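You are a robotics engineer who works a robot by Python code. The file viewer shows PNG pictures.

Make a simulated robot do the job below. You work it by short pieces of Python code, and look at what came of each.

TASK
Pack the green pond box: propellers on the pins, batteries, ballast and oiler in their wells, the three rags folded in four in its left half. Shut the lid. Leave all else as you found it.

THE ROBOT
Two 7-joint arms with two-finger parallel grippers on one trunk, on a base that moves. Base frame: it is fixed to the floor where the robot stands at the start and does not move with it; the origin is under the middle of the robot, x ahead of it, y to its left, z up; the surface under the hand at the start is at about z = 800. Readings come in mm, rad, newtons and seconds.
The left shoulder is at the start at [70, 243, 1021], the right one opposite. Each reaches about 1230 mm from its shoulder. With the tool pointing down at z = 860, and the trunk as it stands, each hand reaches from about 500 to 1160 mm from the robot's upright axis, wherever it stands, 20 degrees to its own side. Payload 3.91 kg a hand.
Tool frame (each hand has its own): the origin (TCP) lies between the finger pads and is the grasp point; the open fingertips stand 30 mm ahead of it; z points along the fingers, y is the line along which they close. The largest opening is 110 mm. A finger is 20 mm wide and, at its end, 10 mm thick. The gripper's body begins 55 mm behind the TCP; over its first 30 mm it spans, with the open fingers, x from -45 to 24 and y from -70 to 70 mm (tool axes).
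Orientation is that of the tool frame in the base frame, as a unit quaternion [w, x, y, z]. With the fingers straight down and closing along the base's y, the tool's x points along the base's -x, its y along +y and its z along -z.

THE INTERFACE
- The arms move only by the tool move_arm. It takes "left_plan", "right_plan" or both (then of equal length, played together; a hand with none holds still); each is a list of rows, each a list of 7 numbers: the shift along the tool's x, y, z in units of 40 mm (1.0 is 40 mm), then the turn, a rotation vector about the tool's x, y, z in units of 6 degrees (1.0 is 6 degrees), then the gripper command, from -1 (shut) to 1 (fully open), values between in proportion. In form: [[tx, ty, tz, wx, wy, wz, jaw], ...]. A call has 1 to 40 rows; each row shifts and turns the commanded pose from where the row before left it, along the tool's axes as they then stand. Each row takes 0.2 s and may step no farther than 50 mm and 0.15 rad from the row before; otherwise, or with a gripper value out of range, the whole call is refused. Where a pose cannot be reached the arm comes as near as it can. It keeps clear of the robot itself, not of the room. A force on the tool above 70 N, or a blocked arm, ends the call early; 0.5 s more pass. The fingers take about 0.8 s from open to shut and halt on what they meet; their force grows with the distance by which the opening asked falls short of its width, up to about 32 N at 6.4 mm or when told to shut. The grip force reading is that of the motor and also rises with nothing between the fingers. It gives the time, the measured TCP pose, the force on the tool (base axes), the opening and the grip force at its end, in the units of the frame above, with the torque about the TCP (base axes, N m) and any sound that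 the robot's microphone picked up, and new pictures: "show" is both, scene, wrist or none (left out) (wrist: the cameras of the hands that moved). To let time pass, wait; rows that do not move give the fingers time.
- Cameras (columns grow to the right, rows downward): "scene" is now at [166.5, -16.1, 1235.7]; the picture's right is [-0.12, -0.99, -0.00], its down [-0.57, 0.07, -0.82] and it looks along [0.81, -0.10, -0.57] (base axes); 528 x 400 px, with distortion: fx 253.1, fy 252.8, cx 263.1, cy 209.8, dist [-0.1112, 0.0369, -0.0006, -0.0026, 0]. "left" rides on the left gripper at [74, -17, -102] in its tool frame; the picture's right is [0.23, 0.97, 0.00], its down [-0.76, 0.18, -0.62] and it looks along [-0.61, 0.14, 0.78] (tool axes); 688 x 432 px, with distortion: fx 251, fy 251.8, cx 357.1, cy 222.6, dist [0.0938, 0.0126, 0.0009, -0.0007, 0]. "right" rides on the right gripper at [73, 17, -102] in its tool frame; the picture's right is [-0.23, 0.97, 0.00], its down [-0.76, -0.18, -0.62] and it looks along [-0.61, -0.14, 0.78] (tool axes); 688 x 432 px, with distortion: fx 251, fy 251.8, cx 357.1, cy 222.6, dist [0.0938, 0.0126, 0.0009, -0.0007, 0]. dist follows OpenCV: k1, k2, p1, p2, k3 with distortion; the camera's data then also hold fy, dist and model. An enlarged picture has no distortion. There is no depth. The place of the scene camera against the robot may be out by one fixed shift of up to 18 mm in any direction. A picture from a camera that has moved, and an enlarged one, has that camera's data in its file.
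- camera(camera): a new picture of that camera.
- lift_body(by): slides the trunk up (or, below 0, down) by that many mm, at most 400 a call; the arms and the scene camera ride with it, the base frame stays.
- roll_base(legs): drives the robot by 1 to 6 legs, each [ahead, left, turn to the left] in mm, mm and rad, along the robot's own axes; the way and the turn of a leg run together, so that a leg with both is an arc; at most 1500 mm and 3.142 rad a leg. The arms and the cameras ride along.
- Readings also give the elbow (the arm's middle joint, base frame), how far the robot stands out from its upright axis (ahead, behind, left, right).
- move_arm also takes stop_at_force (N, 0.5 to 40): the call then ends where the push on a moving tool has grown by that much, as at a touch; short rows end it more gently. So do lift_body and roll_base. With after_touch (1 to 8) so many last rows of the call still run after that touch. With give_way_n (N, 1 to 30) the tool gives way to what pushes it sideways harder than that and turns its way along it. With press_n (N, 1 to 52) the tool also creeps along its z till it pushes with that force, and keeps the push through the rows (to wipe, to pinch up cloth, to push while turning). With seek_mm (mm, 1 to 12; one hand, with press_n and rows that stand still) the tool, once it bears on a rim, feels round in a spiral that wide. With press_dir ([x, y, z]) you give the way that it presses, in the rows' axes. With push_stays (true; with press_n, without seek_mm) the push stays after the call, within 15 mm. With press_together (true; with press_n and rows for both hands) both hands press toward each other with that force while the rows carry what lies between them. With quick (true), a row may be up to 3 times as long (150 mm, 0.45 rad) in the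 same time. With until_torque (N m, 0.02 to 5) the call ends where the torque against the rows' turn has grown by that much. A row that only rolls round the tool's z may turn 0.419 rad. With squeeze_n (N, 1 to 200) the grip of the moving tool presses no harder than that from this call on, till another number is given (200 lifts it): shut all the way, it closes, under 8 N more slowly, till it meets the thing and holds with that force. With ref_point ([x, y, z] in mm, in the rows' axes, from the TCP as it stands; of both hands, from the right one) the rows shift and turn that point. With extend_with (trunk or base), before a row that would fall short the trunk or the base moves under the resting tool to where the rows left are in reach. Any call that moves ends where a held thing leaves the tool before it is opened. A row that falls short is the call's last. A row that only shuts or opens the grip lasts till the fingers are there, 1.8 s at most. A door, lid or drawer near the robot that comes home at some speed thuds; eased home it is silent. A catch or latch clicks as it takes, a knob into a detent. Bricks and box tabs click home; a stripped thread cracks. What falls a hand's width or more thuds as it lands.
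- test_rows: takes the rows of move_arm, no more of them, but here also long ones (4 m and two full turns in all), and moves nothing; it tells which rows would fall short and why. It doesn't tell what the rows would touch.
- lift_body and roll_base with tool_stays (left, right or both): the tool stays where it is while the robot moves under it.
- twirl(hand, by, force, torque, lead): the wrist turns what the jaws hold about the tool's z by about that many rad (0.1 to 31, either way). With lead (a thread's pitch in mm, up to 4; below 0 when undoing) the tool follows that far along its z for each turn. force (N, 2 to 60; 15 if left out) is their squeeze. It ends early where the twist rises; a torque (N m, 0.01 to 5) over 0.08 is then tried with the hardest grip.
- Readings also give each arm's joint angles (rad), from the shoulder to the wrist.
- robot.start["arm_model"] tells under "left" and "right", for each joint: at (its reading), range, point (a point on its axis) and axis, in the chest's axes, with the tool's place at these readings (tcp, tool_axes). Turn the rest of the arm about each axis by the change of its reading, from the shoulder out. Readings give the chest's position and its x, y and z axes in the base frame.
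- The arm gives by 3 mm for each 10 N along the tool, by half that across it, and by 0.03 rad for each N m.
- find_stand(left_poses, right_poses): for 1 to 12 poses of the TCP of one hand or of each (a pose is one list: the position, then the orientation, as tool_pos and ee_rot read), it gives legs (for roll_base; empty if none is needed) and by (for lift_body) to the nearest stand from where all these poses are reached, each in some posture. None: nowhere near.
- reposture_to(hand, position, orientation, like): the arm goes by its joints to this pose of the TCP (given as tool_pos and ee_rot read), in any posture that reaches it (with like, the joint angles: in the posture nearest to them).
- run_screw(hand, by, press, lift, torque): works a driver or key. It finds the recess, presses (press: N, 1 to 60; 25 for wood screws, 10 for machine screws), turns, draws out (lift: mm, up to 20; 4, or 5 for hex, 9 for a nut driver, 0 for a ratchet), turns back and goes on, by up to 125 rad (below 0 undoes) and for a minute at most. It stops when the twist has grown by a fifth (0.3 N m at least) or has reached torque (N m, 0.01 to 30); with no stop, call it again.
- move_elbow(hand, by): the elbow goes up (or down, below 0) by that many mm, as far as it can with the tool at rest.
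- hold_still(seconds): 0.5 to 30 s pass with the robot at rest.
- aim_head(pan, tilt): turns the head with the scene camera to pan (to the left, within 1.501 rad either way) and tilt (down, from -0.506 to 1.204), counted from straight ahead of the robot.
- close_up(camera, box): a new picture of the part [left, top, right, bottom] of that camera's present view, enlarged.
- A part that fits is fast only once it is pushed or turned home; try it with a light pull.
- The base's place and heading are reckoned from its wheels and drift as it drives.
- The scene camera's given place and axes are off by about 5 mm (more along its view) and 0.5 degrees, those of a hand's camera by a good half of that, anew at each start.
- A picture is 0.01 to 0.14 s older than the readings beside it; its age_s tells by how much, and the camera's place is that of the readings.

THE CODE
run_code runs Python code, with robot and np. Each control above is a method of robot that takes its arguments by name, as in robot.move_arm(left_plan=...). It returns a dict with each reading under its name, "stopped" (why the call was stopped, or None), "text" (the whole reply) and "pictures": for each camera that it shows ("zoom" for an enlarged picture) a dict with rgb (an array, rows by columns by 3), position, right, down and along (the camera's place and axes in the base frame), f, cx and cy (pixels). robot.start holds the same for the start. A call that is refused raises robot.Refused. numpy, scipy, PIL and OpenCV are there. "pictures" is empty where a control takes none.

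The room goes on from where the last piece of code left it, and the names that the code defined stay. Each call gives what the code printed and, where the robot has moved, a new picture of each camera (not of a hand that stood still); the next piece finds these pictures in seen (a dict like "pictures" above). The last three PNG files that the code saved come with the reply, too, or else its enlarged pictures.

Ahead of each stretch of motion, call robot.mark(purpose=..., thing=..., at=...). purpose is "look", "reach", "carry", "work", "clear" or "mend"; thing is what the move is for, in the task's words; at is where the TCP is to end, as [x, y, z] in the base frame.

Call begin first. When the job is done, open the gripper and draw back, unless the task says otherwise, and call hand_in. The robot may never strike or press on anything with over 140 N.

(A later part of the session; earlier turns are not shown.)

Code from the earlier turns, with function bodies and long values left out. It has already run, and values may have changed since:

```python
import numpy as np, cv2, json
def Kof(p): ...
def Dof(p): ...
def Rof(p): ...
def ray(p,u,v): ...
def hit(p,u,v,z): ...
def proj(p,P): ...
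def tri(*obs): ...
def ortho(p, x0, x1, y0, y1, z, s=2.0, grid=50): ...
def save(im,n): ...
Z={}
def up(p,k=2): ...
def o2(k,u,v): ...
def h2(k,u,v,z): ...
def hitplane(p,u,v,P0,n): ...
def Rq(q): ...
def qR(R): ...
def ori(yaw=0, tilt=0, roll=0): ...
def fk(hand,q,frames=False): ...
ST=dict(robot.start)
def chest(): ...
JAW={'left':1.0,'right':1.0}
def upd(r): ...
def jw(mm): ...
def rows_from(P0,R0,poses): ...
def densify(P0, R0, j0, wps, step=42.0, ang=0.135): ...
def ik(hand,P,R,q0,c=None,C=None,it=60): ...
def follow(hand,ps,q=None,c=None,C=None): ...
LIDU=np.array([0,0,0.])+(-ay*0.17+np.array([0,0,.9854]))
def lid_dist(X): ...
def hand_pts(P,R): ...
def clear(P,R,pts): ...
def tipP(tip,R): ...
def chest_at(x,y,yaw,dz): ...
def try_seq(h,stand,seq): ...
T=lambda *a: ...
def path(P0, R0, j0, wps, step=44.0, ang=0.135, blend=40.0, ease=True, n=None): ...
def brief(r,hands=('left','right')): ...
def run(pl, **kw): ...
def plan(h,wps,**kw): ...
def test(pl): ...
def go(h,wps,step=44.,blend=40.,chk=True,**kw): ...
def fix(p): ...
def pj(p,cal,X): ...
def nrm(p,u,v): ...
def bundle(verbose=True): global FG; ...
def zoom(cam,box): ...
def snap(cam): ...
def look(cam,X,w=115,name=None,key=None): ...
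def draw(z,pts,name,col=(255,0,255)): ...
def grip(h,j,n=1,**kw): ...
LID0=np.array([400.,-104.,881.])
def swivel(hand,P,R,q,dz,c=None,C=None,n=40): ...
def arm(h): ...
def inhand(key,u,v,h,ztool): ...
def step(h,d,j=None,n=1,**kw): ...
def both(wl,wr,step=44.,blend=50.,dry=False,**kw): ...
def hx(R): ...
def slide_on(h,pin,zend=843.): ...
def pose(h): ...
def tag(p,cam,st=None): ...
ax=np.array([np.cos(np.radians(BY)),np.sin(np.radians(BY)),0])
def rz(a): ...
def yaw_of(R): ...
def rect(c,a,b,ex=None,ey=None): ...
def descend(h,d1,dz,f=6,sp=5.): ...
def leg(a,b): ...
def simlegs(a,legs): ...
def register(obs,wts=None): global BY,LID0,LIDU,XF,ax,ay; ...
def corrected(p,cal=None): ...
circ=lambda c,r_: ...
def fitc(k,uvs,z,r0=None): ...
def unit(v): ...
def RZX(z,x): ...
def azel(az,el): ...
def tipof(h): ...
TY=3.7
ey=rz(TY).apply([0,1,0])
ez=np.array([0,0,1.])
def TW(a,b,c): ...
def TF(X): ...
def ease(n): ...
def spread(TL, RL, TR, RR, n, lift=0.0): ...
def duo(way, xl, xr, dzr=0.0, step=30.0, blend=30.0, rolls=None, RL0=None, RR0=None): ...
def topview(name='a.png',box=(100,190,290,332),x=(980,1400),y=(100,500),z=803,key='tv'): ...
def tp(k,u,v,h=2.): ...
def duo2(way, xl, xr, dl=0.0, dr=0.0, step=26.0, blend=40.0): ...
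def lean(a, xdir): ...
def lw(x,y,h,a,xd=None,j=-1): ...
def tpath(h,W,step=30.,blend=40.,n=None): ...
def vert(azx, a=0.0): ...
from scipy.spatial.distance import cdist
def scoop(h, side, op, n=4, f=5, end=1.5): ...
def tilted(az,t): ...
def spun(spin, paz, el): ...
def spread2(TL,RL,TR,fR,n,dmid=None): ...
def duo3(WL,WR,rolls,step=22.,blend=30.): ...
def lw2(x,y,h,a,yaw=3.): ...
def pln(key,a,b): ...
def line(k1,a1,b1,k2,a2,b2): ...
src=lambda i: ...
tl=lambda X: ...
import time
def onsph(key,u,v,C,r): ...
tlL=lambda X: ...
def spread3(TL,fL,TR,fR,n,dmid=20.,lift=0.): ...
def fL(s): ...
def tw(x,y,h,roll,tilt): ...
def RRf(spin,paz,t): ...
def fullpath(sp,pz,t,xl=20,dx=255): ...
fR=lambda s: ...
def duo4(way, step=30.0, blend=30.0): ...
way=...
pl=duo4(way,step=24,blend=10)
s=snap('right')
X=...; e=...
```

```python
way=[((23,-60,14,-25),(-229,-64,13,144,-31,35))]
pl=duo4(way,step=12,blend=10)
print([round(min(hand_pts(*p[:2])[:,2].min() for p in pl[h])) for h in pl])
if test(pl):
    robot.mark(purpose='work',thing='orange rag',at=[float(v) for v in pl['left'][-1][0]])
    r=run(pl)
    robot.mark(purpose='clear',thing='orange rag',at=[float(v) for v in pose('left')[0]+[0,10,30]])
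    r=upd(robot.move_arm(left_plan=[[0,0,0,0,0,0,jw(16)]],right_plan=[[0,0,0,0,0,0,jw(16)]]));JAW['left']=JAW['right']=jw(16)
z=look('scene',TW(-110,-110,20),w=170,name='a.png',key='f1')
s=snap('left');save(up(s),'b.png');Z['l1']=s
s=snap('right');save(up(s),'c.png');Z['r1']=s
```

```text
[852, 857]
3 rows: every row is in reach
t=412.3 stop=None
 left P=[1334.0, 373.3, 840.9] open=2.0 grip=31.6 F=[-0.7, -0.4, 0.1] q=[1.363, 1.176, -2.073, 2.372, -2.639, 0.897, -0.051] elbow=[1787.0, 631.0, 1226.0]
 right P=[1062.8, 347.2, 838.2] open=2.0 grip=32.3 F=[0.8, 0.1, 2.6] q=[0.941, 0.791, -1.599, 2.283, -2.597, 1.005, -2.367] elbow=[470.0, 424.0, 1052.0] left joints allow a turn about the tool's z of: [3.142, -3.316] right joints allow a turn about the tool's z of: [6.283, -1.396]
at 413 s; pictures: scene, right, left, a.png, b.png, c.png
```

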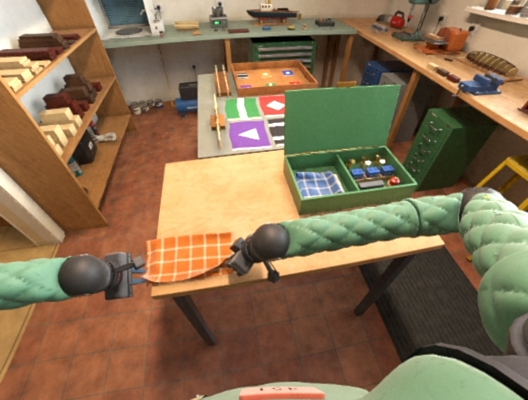

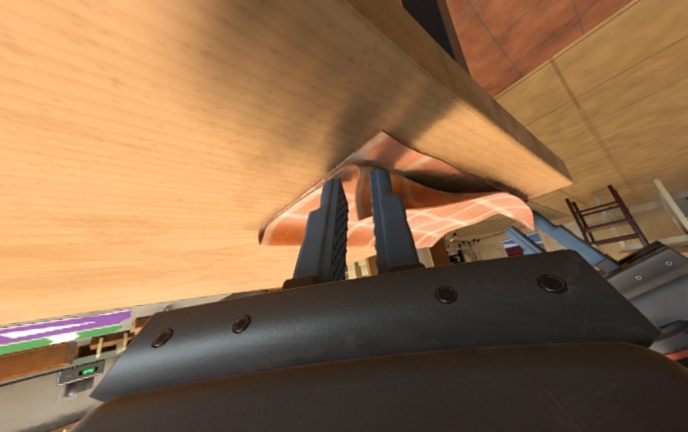

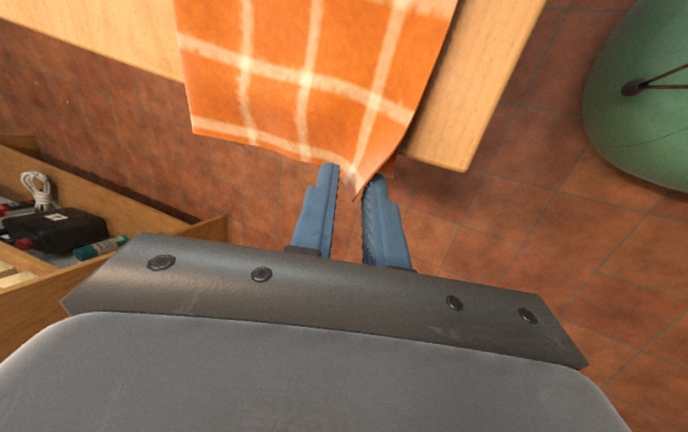

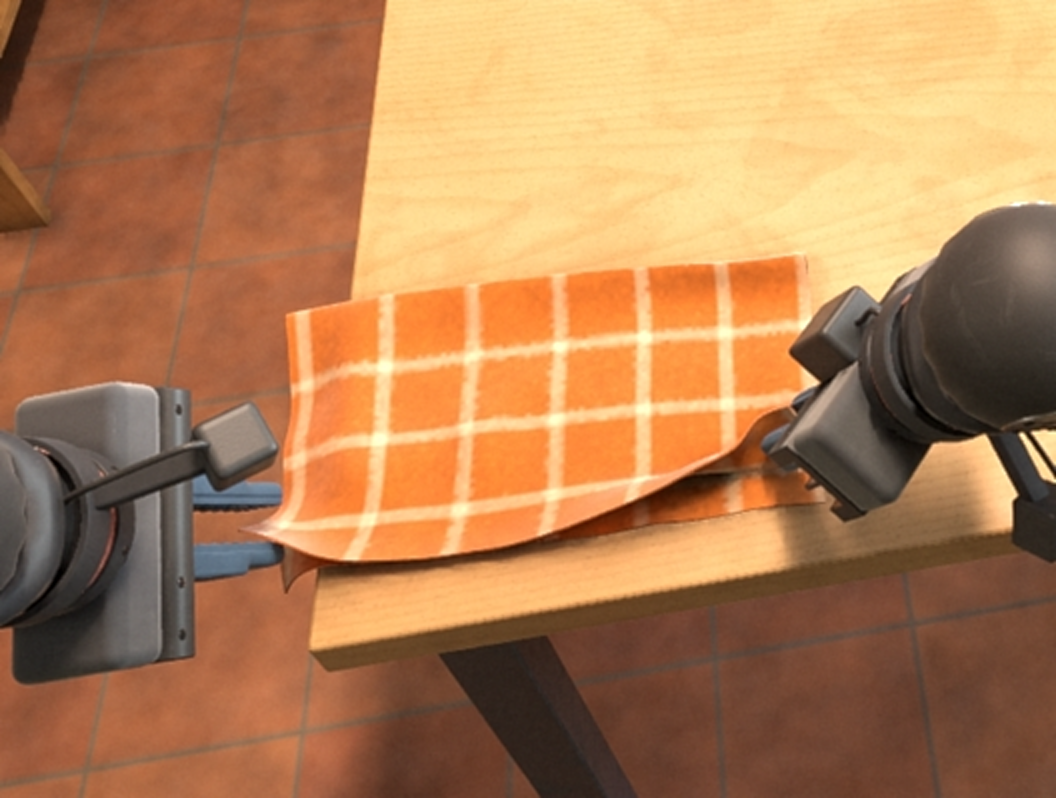

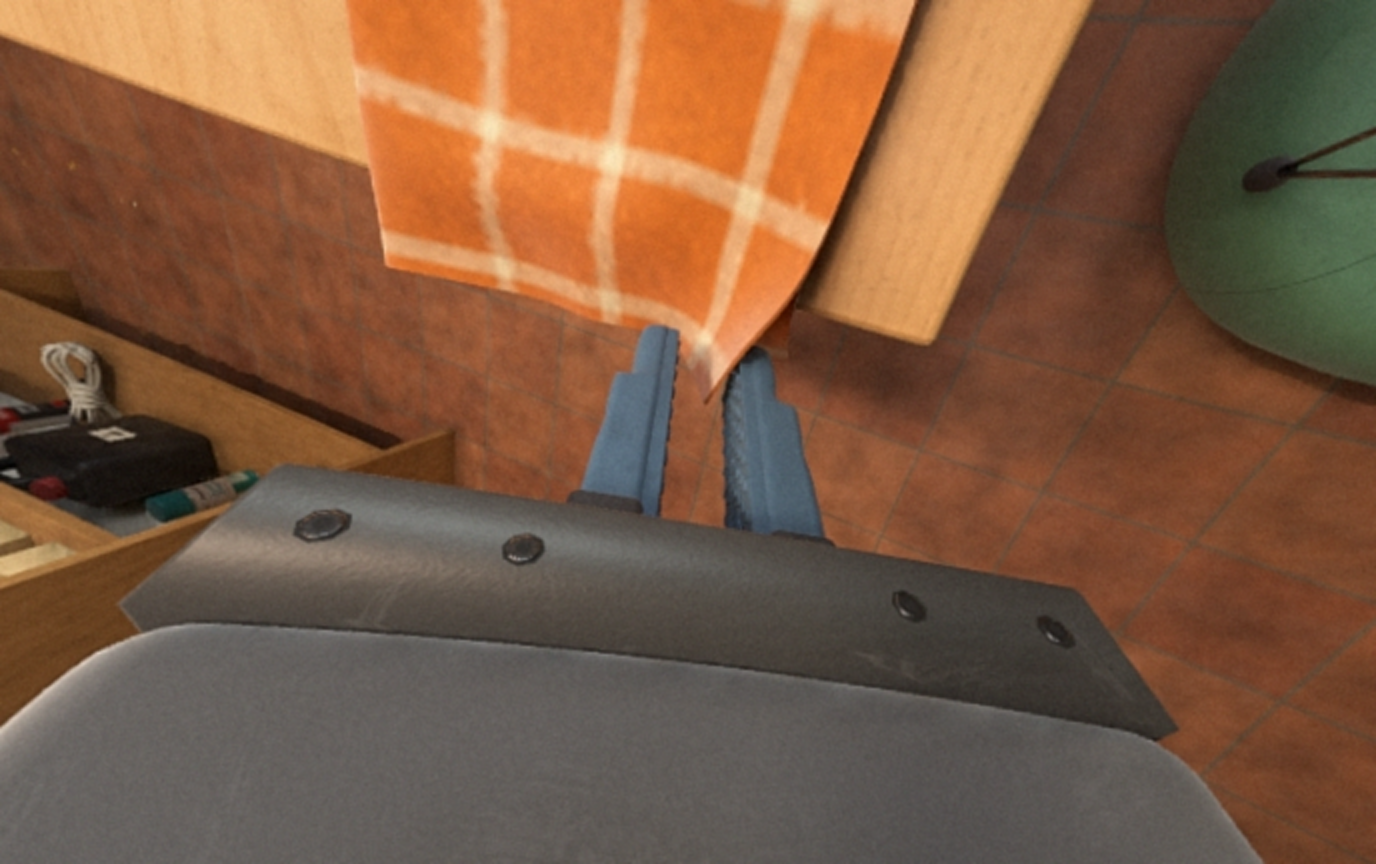

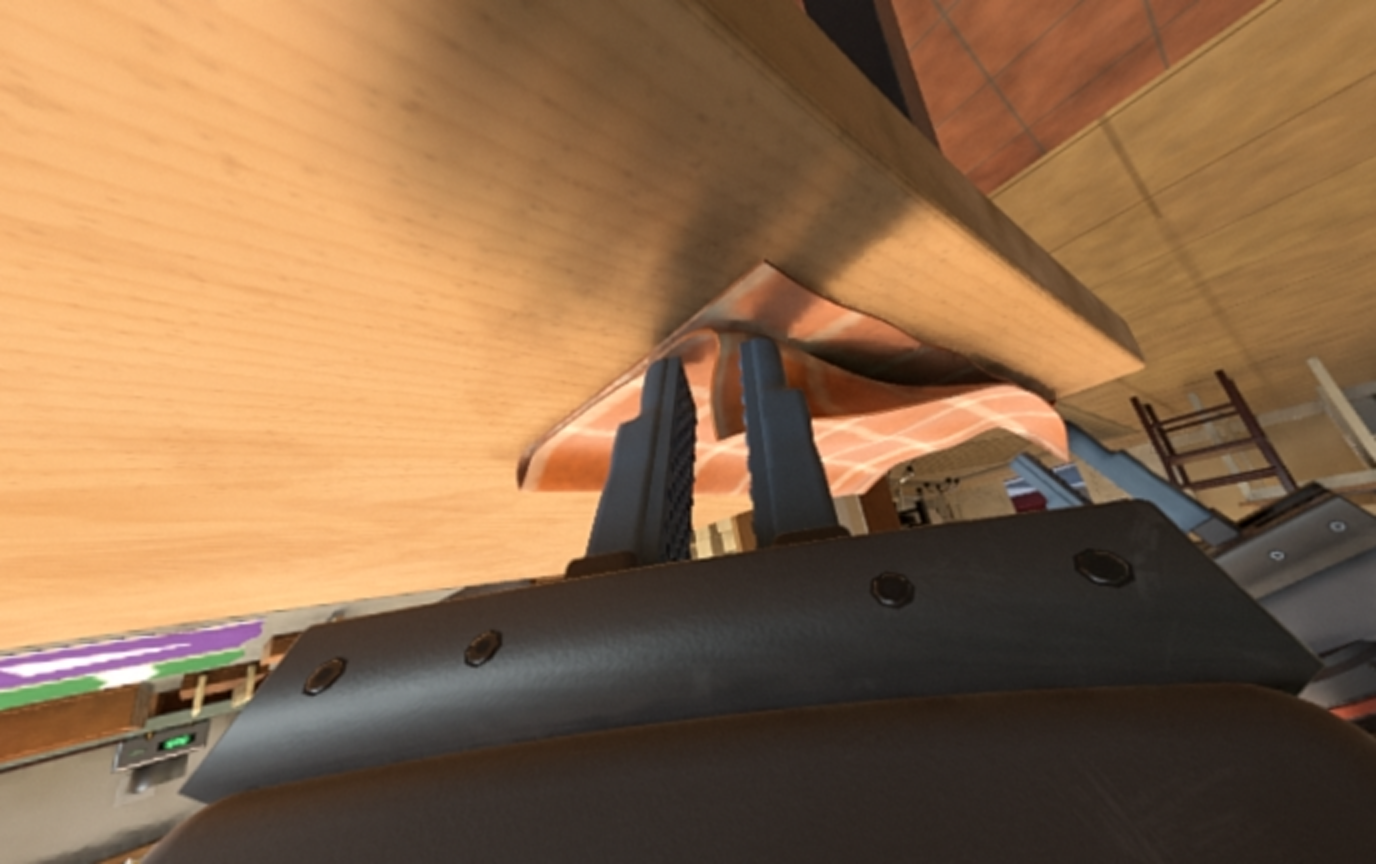

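```python
time.sleep(1.0)
z=look('scene',TW(-110,-110,20),w=170,name='a.png',key='f1')
z=look('right',TW(-225,-70,10),w=250,name='c.png',key='r1')
s=snap('left');save(up(s),'b.png');Z['l1']=s
print(np.round(TF(tipof('left')),1),np.round(TF(tipof('right')),1),ST['right_opening'],ST['right_ft_force'])
```

```text
[ 23.6 -60.2  13.9] [-230.1  -64.    12.4] 16.0 [-0.5, -0.1, 1.6]
at 413 s; pictures: a.png, c.png, b.png
```

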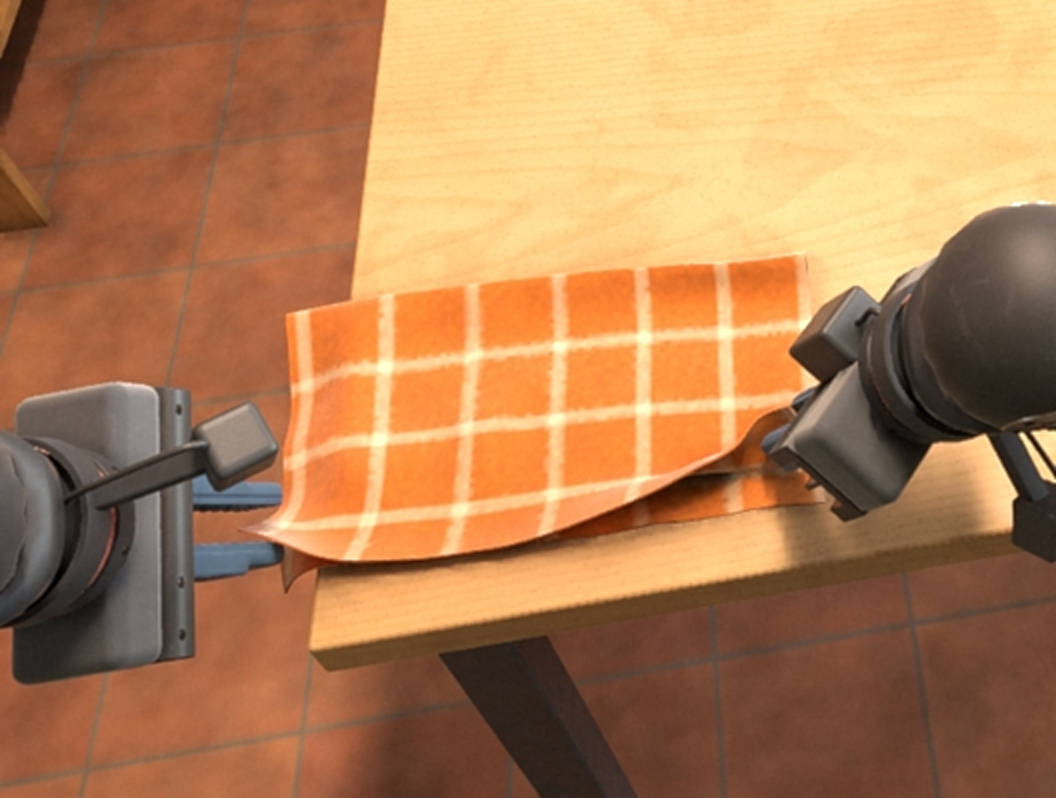

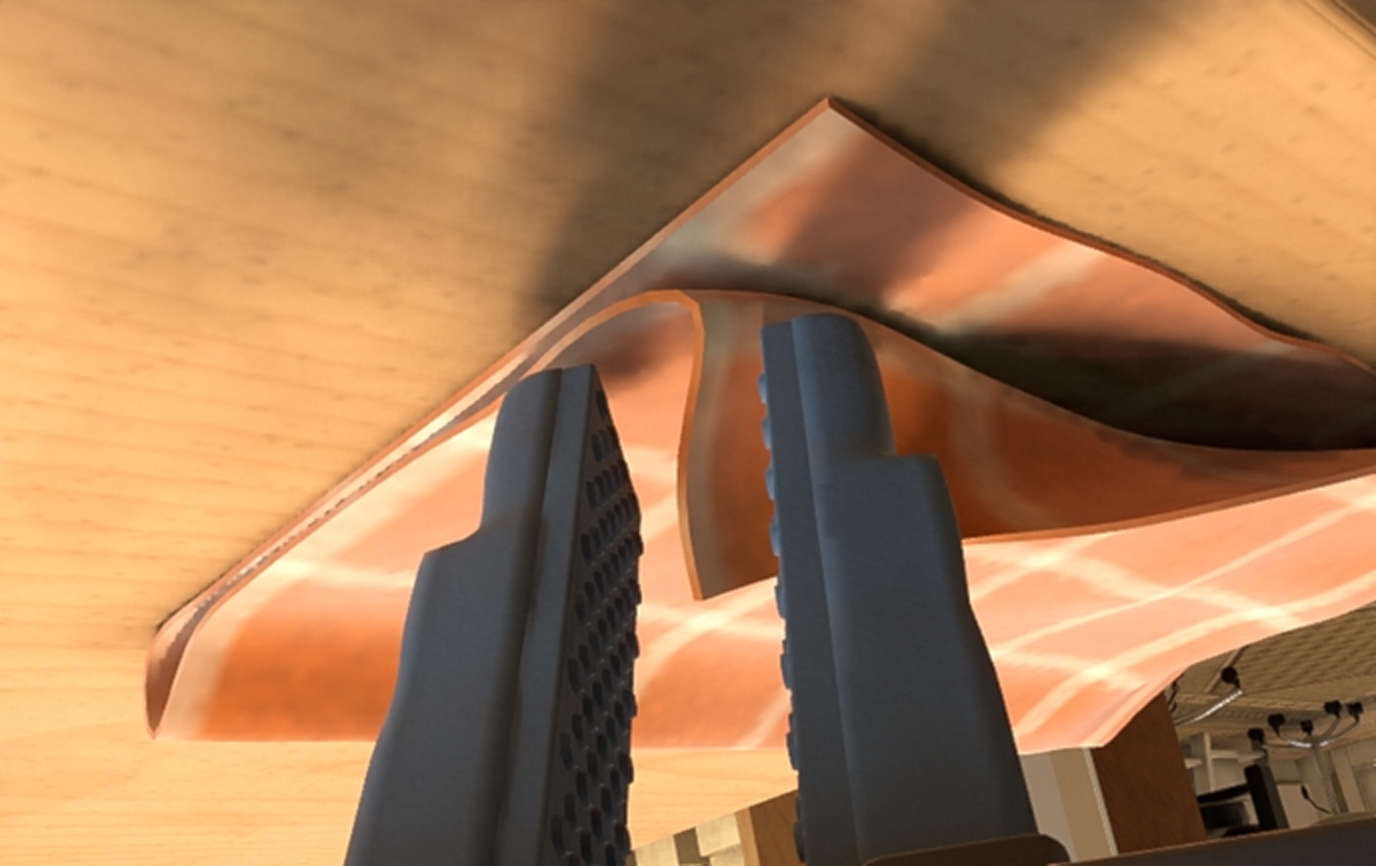

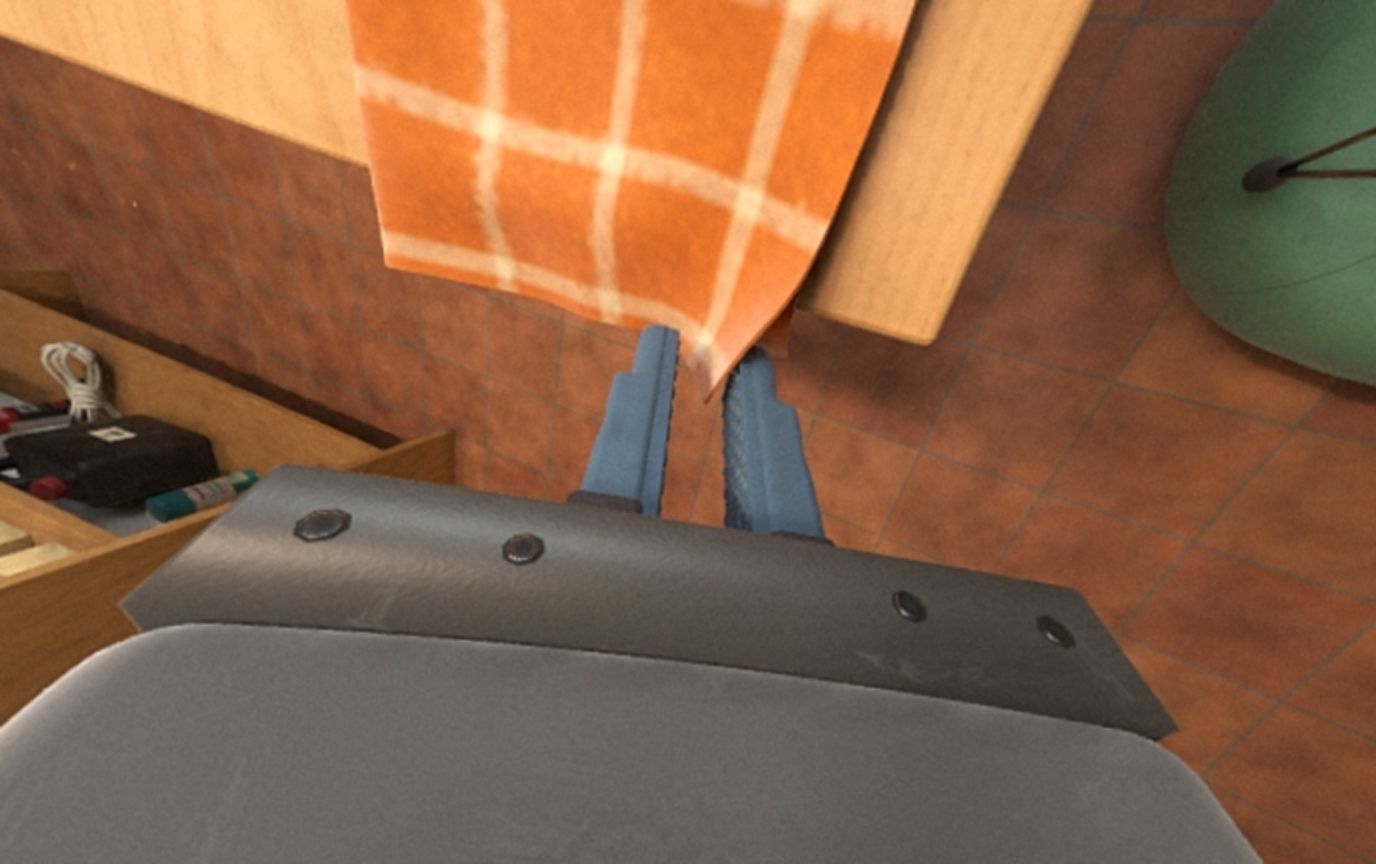

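```python
print(LID0,LIDU,ax)
z=look('scene',[635,-120,1125],w=44,name='a.png',key='tab1')
z=look('scene',[635,0,990],w=190,name='b.png',key='box1')
print([k for k in Z.keys()])
```

```text
[414.2 -90.2 880.8] [ 0.  -0.2  1. ] [1.  0.1 0. ]
['s1', 's2', 's3', 's4', 's5', 'l1', 'l2', 'l3', 'r1', 's6', 's7', 'l4', 'r2', 's8', 'g1', 'g2', 't3', 't4', 't1', 'p1', 'b1', 'w1', 'p2', 'p3', 'p4', 'p5', 'p6', 'p7', 'p8', 'p9', 'p10', 'q1', 'b2', 'q2', 'q3', 'q4', 'q5', 'q6', 'q7', 'q8', 'q9', 'q10', 'q11', 'q12', 'q13', 'q14', 'q15', 'q16', 'q17', 'q18', 'q19', 'q20', 'q21', 'b3', 'b4', 'floor', 'r5', 'r6', 'u1', 'u2', 'b5', 'u3', 'b6', 'b7', 'b8', 'b9', 'b10', 'b11', 'b12', 'b13', 'b14', 'u4', 'b15', 'b16', 'b17', 'b18', 'cw1', 'cb1', 'co1', 'cw2', 'cb2', 'co2', 'cw3', 'cw4', 'h1', 'h2', 'h3', 'tc', 'tc2', 'h4', 'h5', 'tv', 'h6', 'h7', 'h8', 'h9', 'l0', 's0', 'f1', 'cb3', 'co3', 'f2', 'lb', 'or1', 'ol1', 'fb', 'ol2', 'm_r', 'm_s', 'm_r2', 'm_s2', 'o_s', 'o_l', 'm_r3', 'm_s3', 'o_r', 'm_s4', 'o_r2', 'o_s2', 'o_l2', 'o_r3', 'o_s3', 'o_r4', 'f3', 'l5', 'tab1', 'box1']
at 413 s; pictures: a.png, b.png
```

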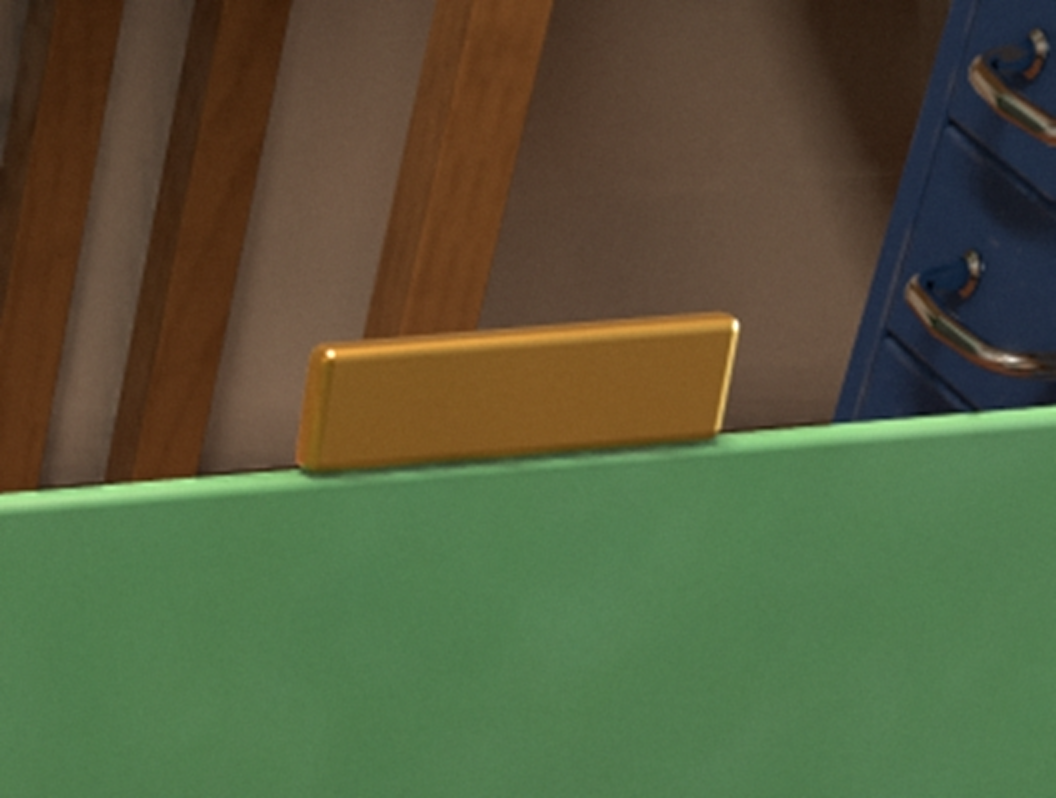

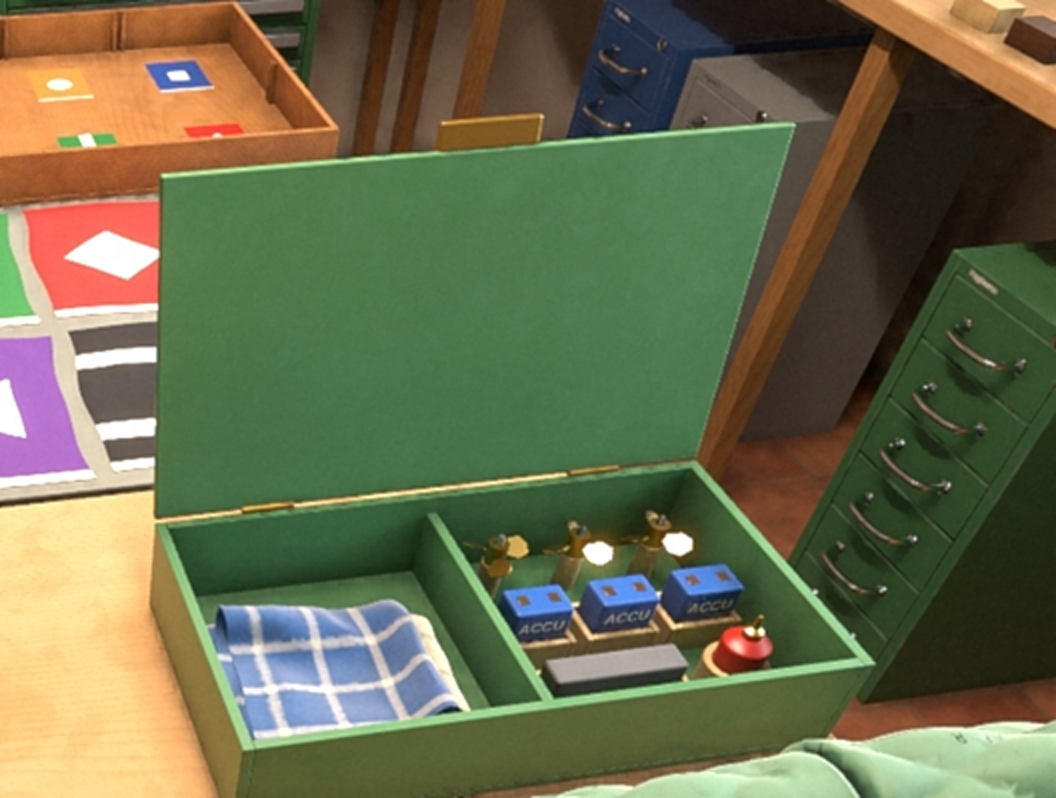

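```python
ay=np.cross(ez,ax)
HM=LID0+ax*214
def lidpose(th,sx,r=245,dl=0):
    u=ay*np.cos(np.radians(th))+ez*np.sin(np.radians(th));a=th+dl
    uz=ay*np.cos(np.radians(a))+ez*np.sin(np.radians(a))
    R=RZX(-uz,sx*ax);return HM+u*r,R
for sx in(1,-1):
    park=(np.array([600,230,1080.]),vert(TY if sx>0 else 130),jw(30))
    W=[park]+[(*lidpose(100,sx,r=300),jw(30))]
    ps=tpath('right',W,step=40)+[(tipP(*lidpose(t,sx)),lidpose(t,sx)[1],-1) for t in range(100,-1,-5)]
    f=follow('right',ps);print(sx,round(max(a[1] for a in f),3));print(np.round([a[0] for a in f[-21::4]],2),np.round([a[1] for a in f[-21::4]],2))
```

```text
1 0.0
[[ 1.4  0.7 -1.2  1.  -1.8  1.9 -1.3]
 [ 1.2  1.  -1.   1.5 -1.9  1.7 -1.1]
 [ 1.   1.2 -0.9  1.9 -2.   1.3 -0.9]
 [ 0.8  1.4 -1.   2.2 -2.5  0.9 -0.5]
 [-0.2  0.8  0.1  2.2 -2.9  0.8 -1. ]
 [-0.3  0.4  0.2  2.  -2.9  0.2 -1.4]] [0. 0. 0. 0. 0. 0.]
-1 1.45
[[ 1.6  0.7 -1.5  1.  -1.6  1.8 -3. ]
 [ 1.7  1.  -1.7  1.6 -1.6  1.4 -3. ]
 [ 2.4  1.1 -2.6  1.9 -1.7  0.8 -3. ]
 [ 2.4  1.4 -2.6  2.2 -2.5  0.7 -3. ]
 [-0.1  1.4 -0.4  2.2 -2.9  0.8 -3. ]
 [-0.4  0.7  0.1  2.1 -2.9  0.4 -3. ]] [1.4 1.2 0.9 0.5 0.6 1.4]
at 413 s; pictures: none, as the robot has not moved
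```

```python
Pl,Rl=pose('left');Pr,Rr=pose('right')
Rn=lean(-5,-ey)
wl=[(Pl+ey*16+ez*6,Rl,jw(16)),(Pl+ey*26+ez*36,Rl,jw(16)),(TW(-10,-60,140),ori(TY+15,5,0),jw(25)),(TW(-130,-100,130),vert(245),jw(40)),(tipP(TW(-218,-118,62),Rn),Rn,jw(42))]
wr=[(Pr+ey*18+ez*6,Rr,jw(16)),(Pr+ey*30+ez*36,Rr,jw(16)),(TW(-300,-60,190),RRf(128,-25,20),jw(22)),(np.array([760,290,1090.]),RRf(102,-40,8),jw(30)),(np.array([560,190,1130.]),vert(80),jw(30))]
def both2(wl,wr,k,step=40,blend=30):
    # first k waypoints slowly, then the rest, in one list
    out={}
    for h,w in(('left',wl),('right',wr)): out[h]=[(w[0][0]*.5+pose(h)[0]*.5,w[0][1],w[0][2])]+[tuple(x) for x in w[:k]]
    n=max(len(path(w[k-1][0],w[k-1][1],w[k-1][2],w[k:],step=step,blend=blend)) for w in(wl,wr))
    for h,w in(('left',wl),('right',wr)): out[h]+=path(w[k-1][0],w[k-1][1],w[k-1][2],w[k:],step=step,blend=blend,n=n)
    return out
pl=both2(wl,wr,2,step=42,blend=50)
d=[round(cdist(hand_pts(*a[:2]),hand_pts(*b[:2])).min()) for a,b in zip(pl['left'],pl['right'])];print(d)
fo=follow('right',pl['right']);cl=[clear(P,R,f[2]) for (P,R,j),f in zip(pl['right'],fo)];print(min(map(min,cl)))
print([round(hand_pts(*p[:2])[:,2].min()) for p in pl['right']])
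if min(d)>30 and min(map(min,cl))>20 and test(pl):
    robot.mark(purpose='reach',thing='orange rag',at=[float(v) for v in pl['left'][-1][0]])
    r=run(pl)
z=look('scene',TW(-110,-110,20),w=170,name='a.png',key='f1')
s=snap('left');save(up(s),'b.png');Z['l1']=s
s=snap('right');save(up(s),'c.png');Z['r1']=s
```

```text
[157, 157, 156, 153, 149, 150, 159, 173, 194, 216, 239, 265, 294, 324, 351, 378, 398, 418, 429]
258
[860, 863, 893, 916, 959, 996, 1027, 1048, 1065, 1082, 1100, 1117, 1132, 1144, 1153, 1162, 1171, 1180, 1185]
19 rows: every row is in reach
t=418.0 stop=None
 left P=[1088.7, 286.4, 891.1] open=41.7 grip=0.0 F=[-0.2, 0.2, 0.2] q=[1.426, 0.51, -1.84, 2.059, -1.859, 1.424, 1.587] elbow=[1555.0, 357.0, 1212.0]
 right P=[560.6, 188.3, 1130.2] open=28.9 grip=0.1 F=[0.1, -0.3, 0.5] q=[1.372, 1.403, -1.279, 1.995, -1.566, 1.665, -2.304] elbow=[285.0, 612.0, 1278.0] left joints allow a turn about the tool's z of: [4.538, -1.745] right joints allow a turn about the tool's z of: [5.236, -0.698]
at 418 s; pictures: scene, right, left, a.png, b.png, c.png
```

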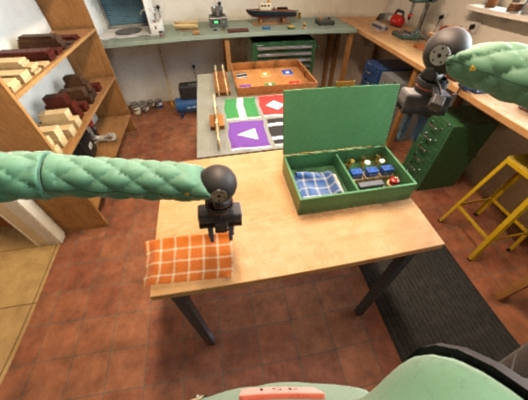

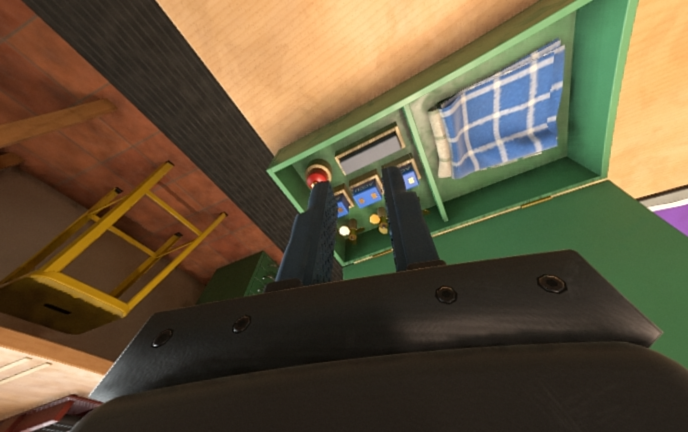

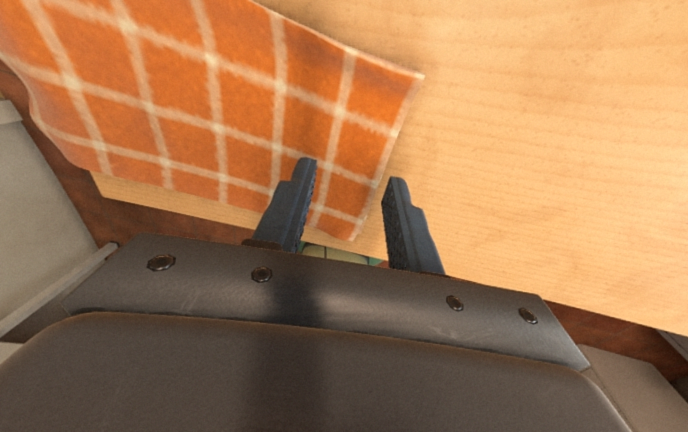

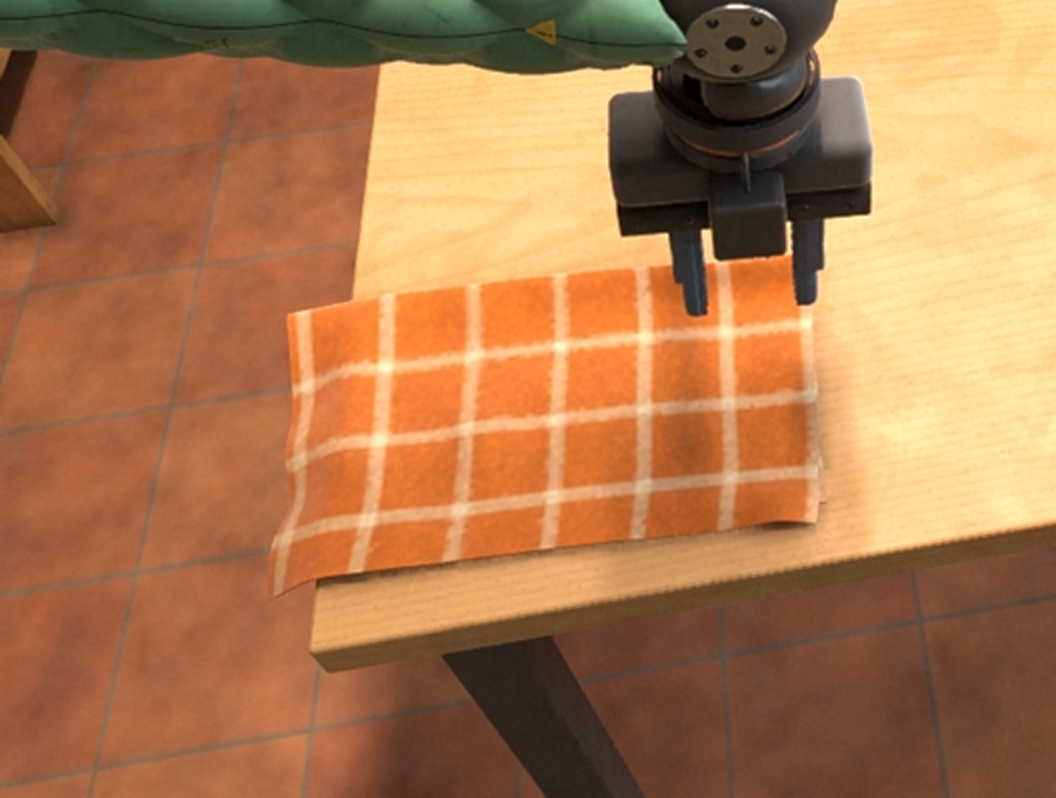

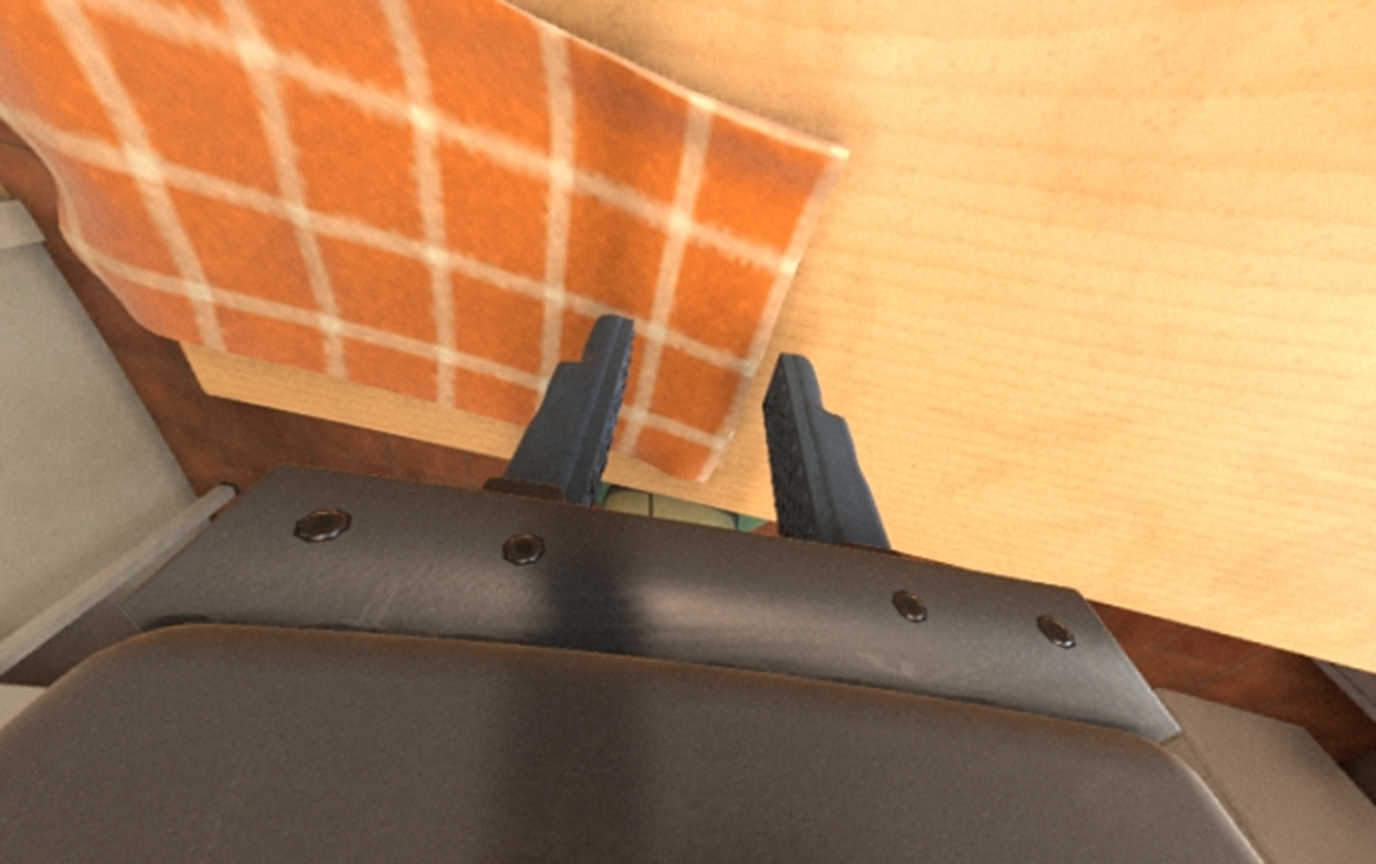

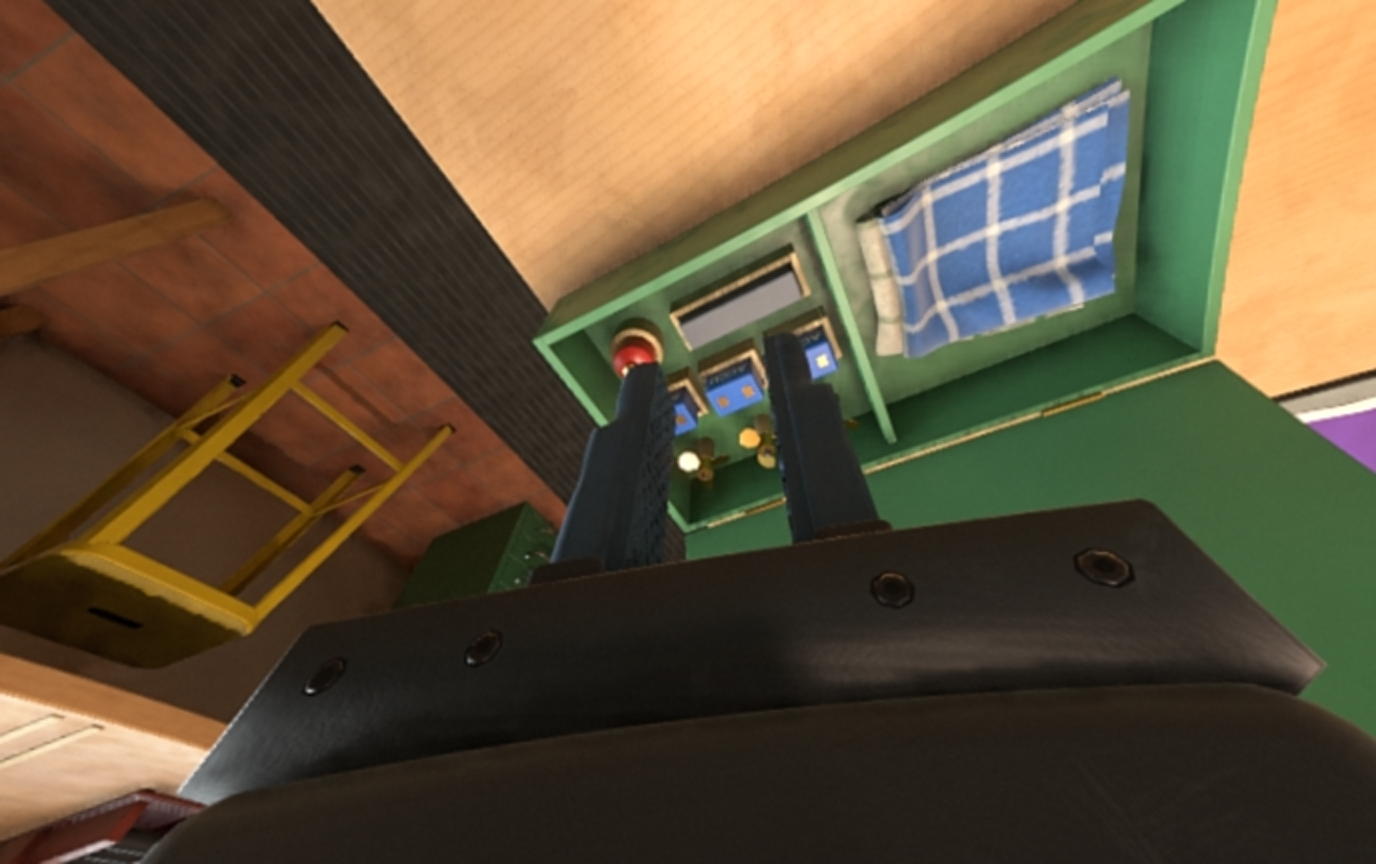

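```python
z=look('left',TW(-225,-105,3),w=220,name='b.png',key='l2')
for n,k,uv,h in[('fold R','l1',(849,152),9),('s3','l1',(796,270),3),('s2','l1',(756,370),3),('s1','l1',(724,446),3),('top corner','l1',(706,482),3),('low corner','f1',(826,502),1),('top corner','f1',(816,523),3),('s2_5','f1',(729,403),3),('s2_1','f1',(379,440),3),('s3_1','f1',(385,368),3),('s3_5','f1',(726,332),3),('hem_1','f1',(357,571),3),('fold1','f1',(388,295),10),('fold5','f1',(722,264),10)]:
    print(n,np.round(tp(k,*uv,h),1))
```

```text
fold R [-247.9 -174.8    9. ]
s3 [-245.  -135.6    3. ]
s2 [-242.5  -91.5    3. ]
s1 [-239.2  -47.7    3. ]
top corner [-236.   -22.6    3. ]
low corner [-241.2  -30.8    1. ]
top corner [-235.3  -19.6    3. ]
s2_5 [-197.8  -94.1    3. ]
s2_1 [ -21.7 -105.1    3. ]
s3_1 [ -21.  -148.3    3. ]
s3_5 [-198.9 -137.9    3. ]
hem_1 [-17.7 -34.8   3. ]
fold1 [ -21.2 -190.4   10. ]
fold5 [-200.2 -177.8   10. ]
at 418 s; pictures: b.png
```

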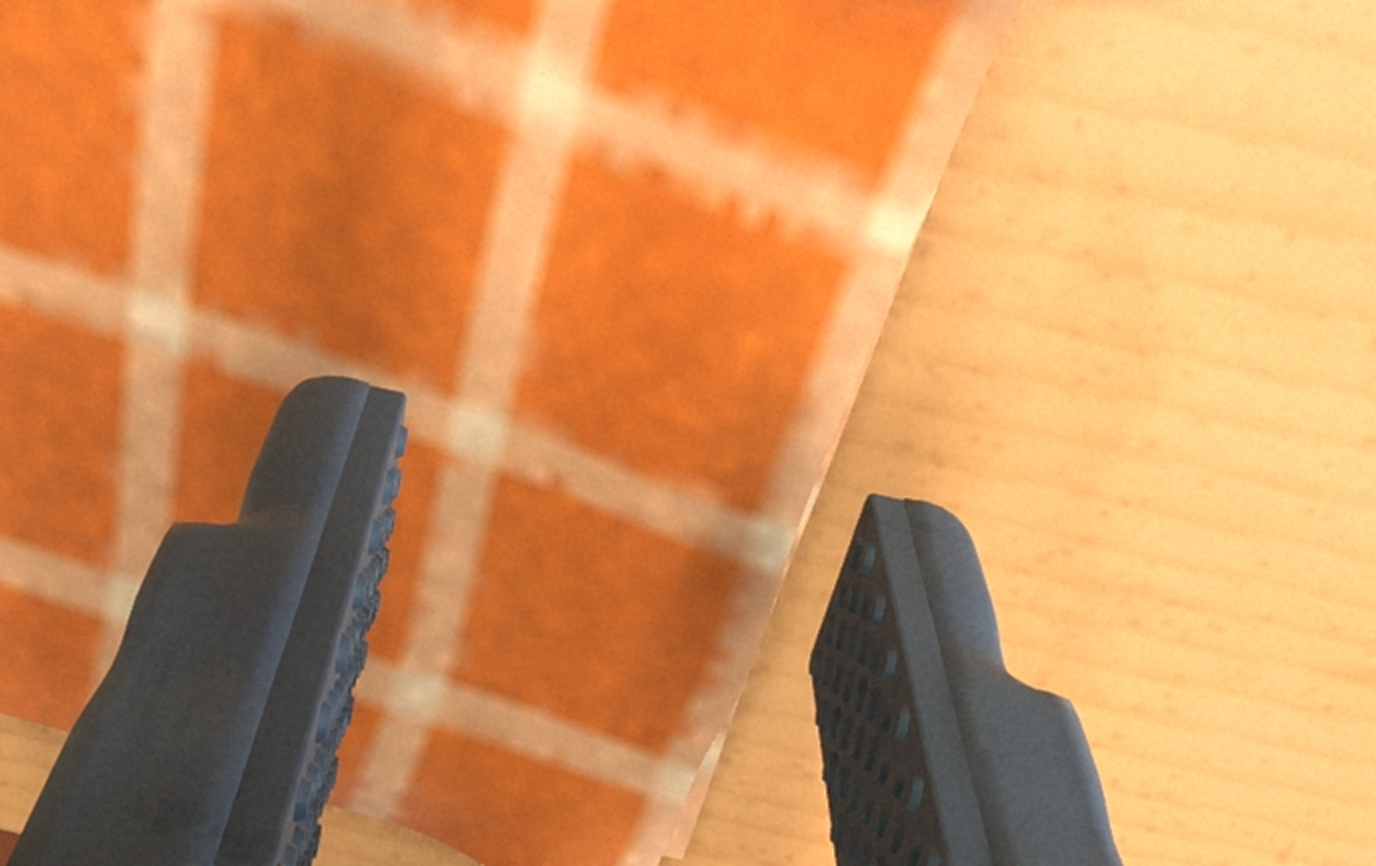

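```python
Rn=rz(-4)*lean(-3.5,-ey)
tip=TW(-243-4+37/2,-101,5)
robot.mark(purpose='reach',thing='orange rag',at=[float(v) for v in tipP(tip,Rn)])
r=go('left',[(tipP(tip,Rn),Rn,jw(38))],step=24)
j=JAW['left']
r=upd(robot.move_arm(left_plan=[[0,0,0,0,0,0,j]]*4,press_n=6));brief(r,['left']);print(TF(tipof('left')))
z=zoom('left',[260,100,440,260]);save(up(z),'a.png')
```

```text
4 rows: every row is in reach
t=419.2 stop=None
 left P=[1078.7, 303.7, 835.9] open=39.0 grip=0.1 F=[0.0, -0.2, 0.2] q=[1.354, 0.492, -1.876, 2.04, -1.95, 1.365, 1.539] elbow=[1547.0, 360.0, 1175.0] left joints allow a turn about the tool's z of: [4.712, -1.571]
t=420.3 stop=None
 left P=[1079.3, 303.5, 831.9] open=38.6 grip=0.0 F=[0.1, 0.5, 6.7] q=[1.347, 0.494, -1.878, 2.035, -1.955, 1.358, 1.536] elbow=[1547.0, 361.0, 1172.0] left joints allow a turn about the tool's z of: [4.712, -1.571]
[-228.2 -101.1    1. ]
at 420 s; pictures: scene, left, a.png
```

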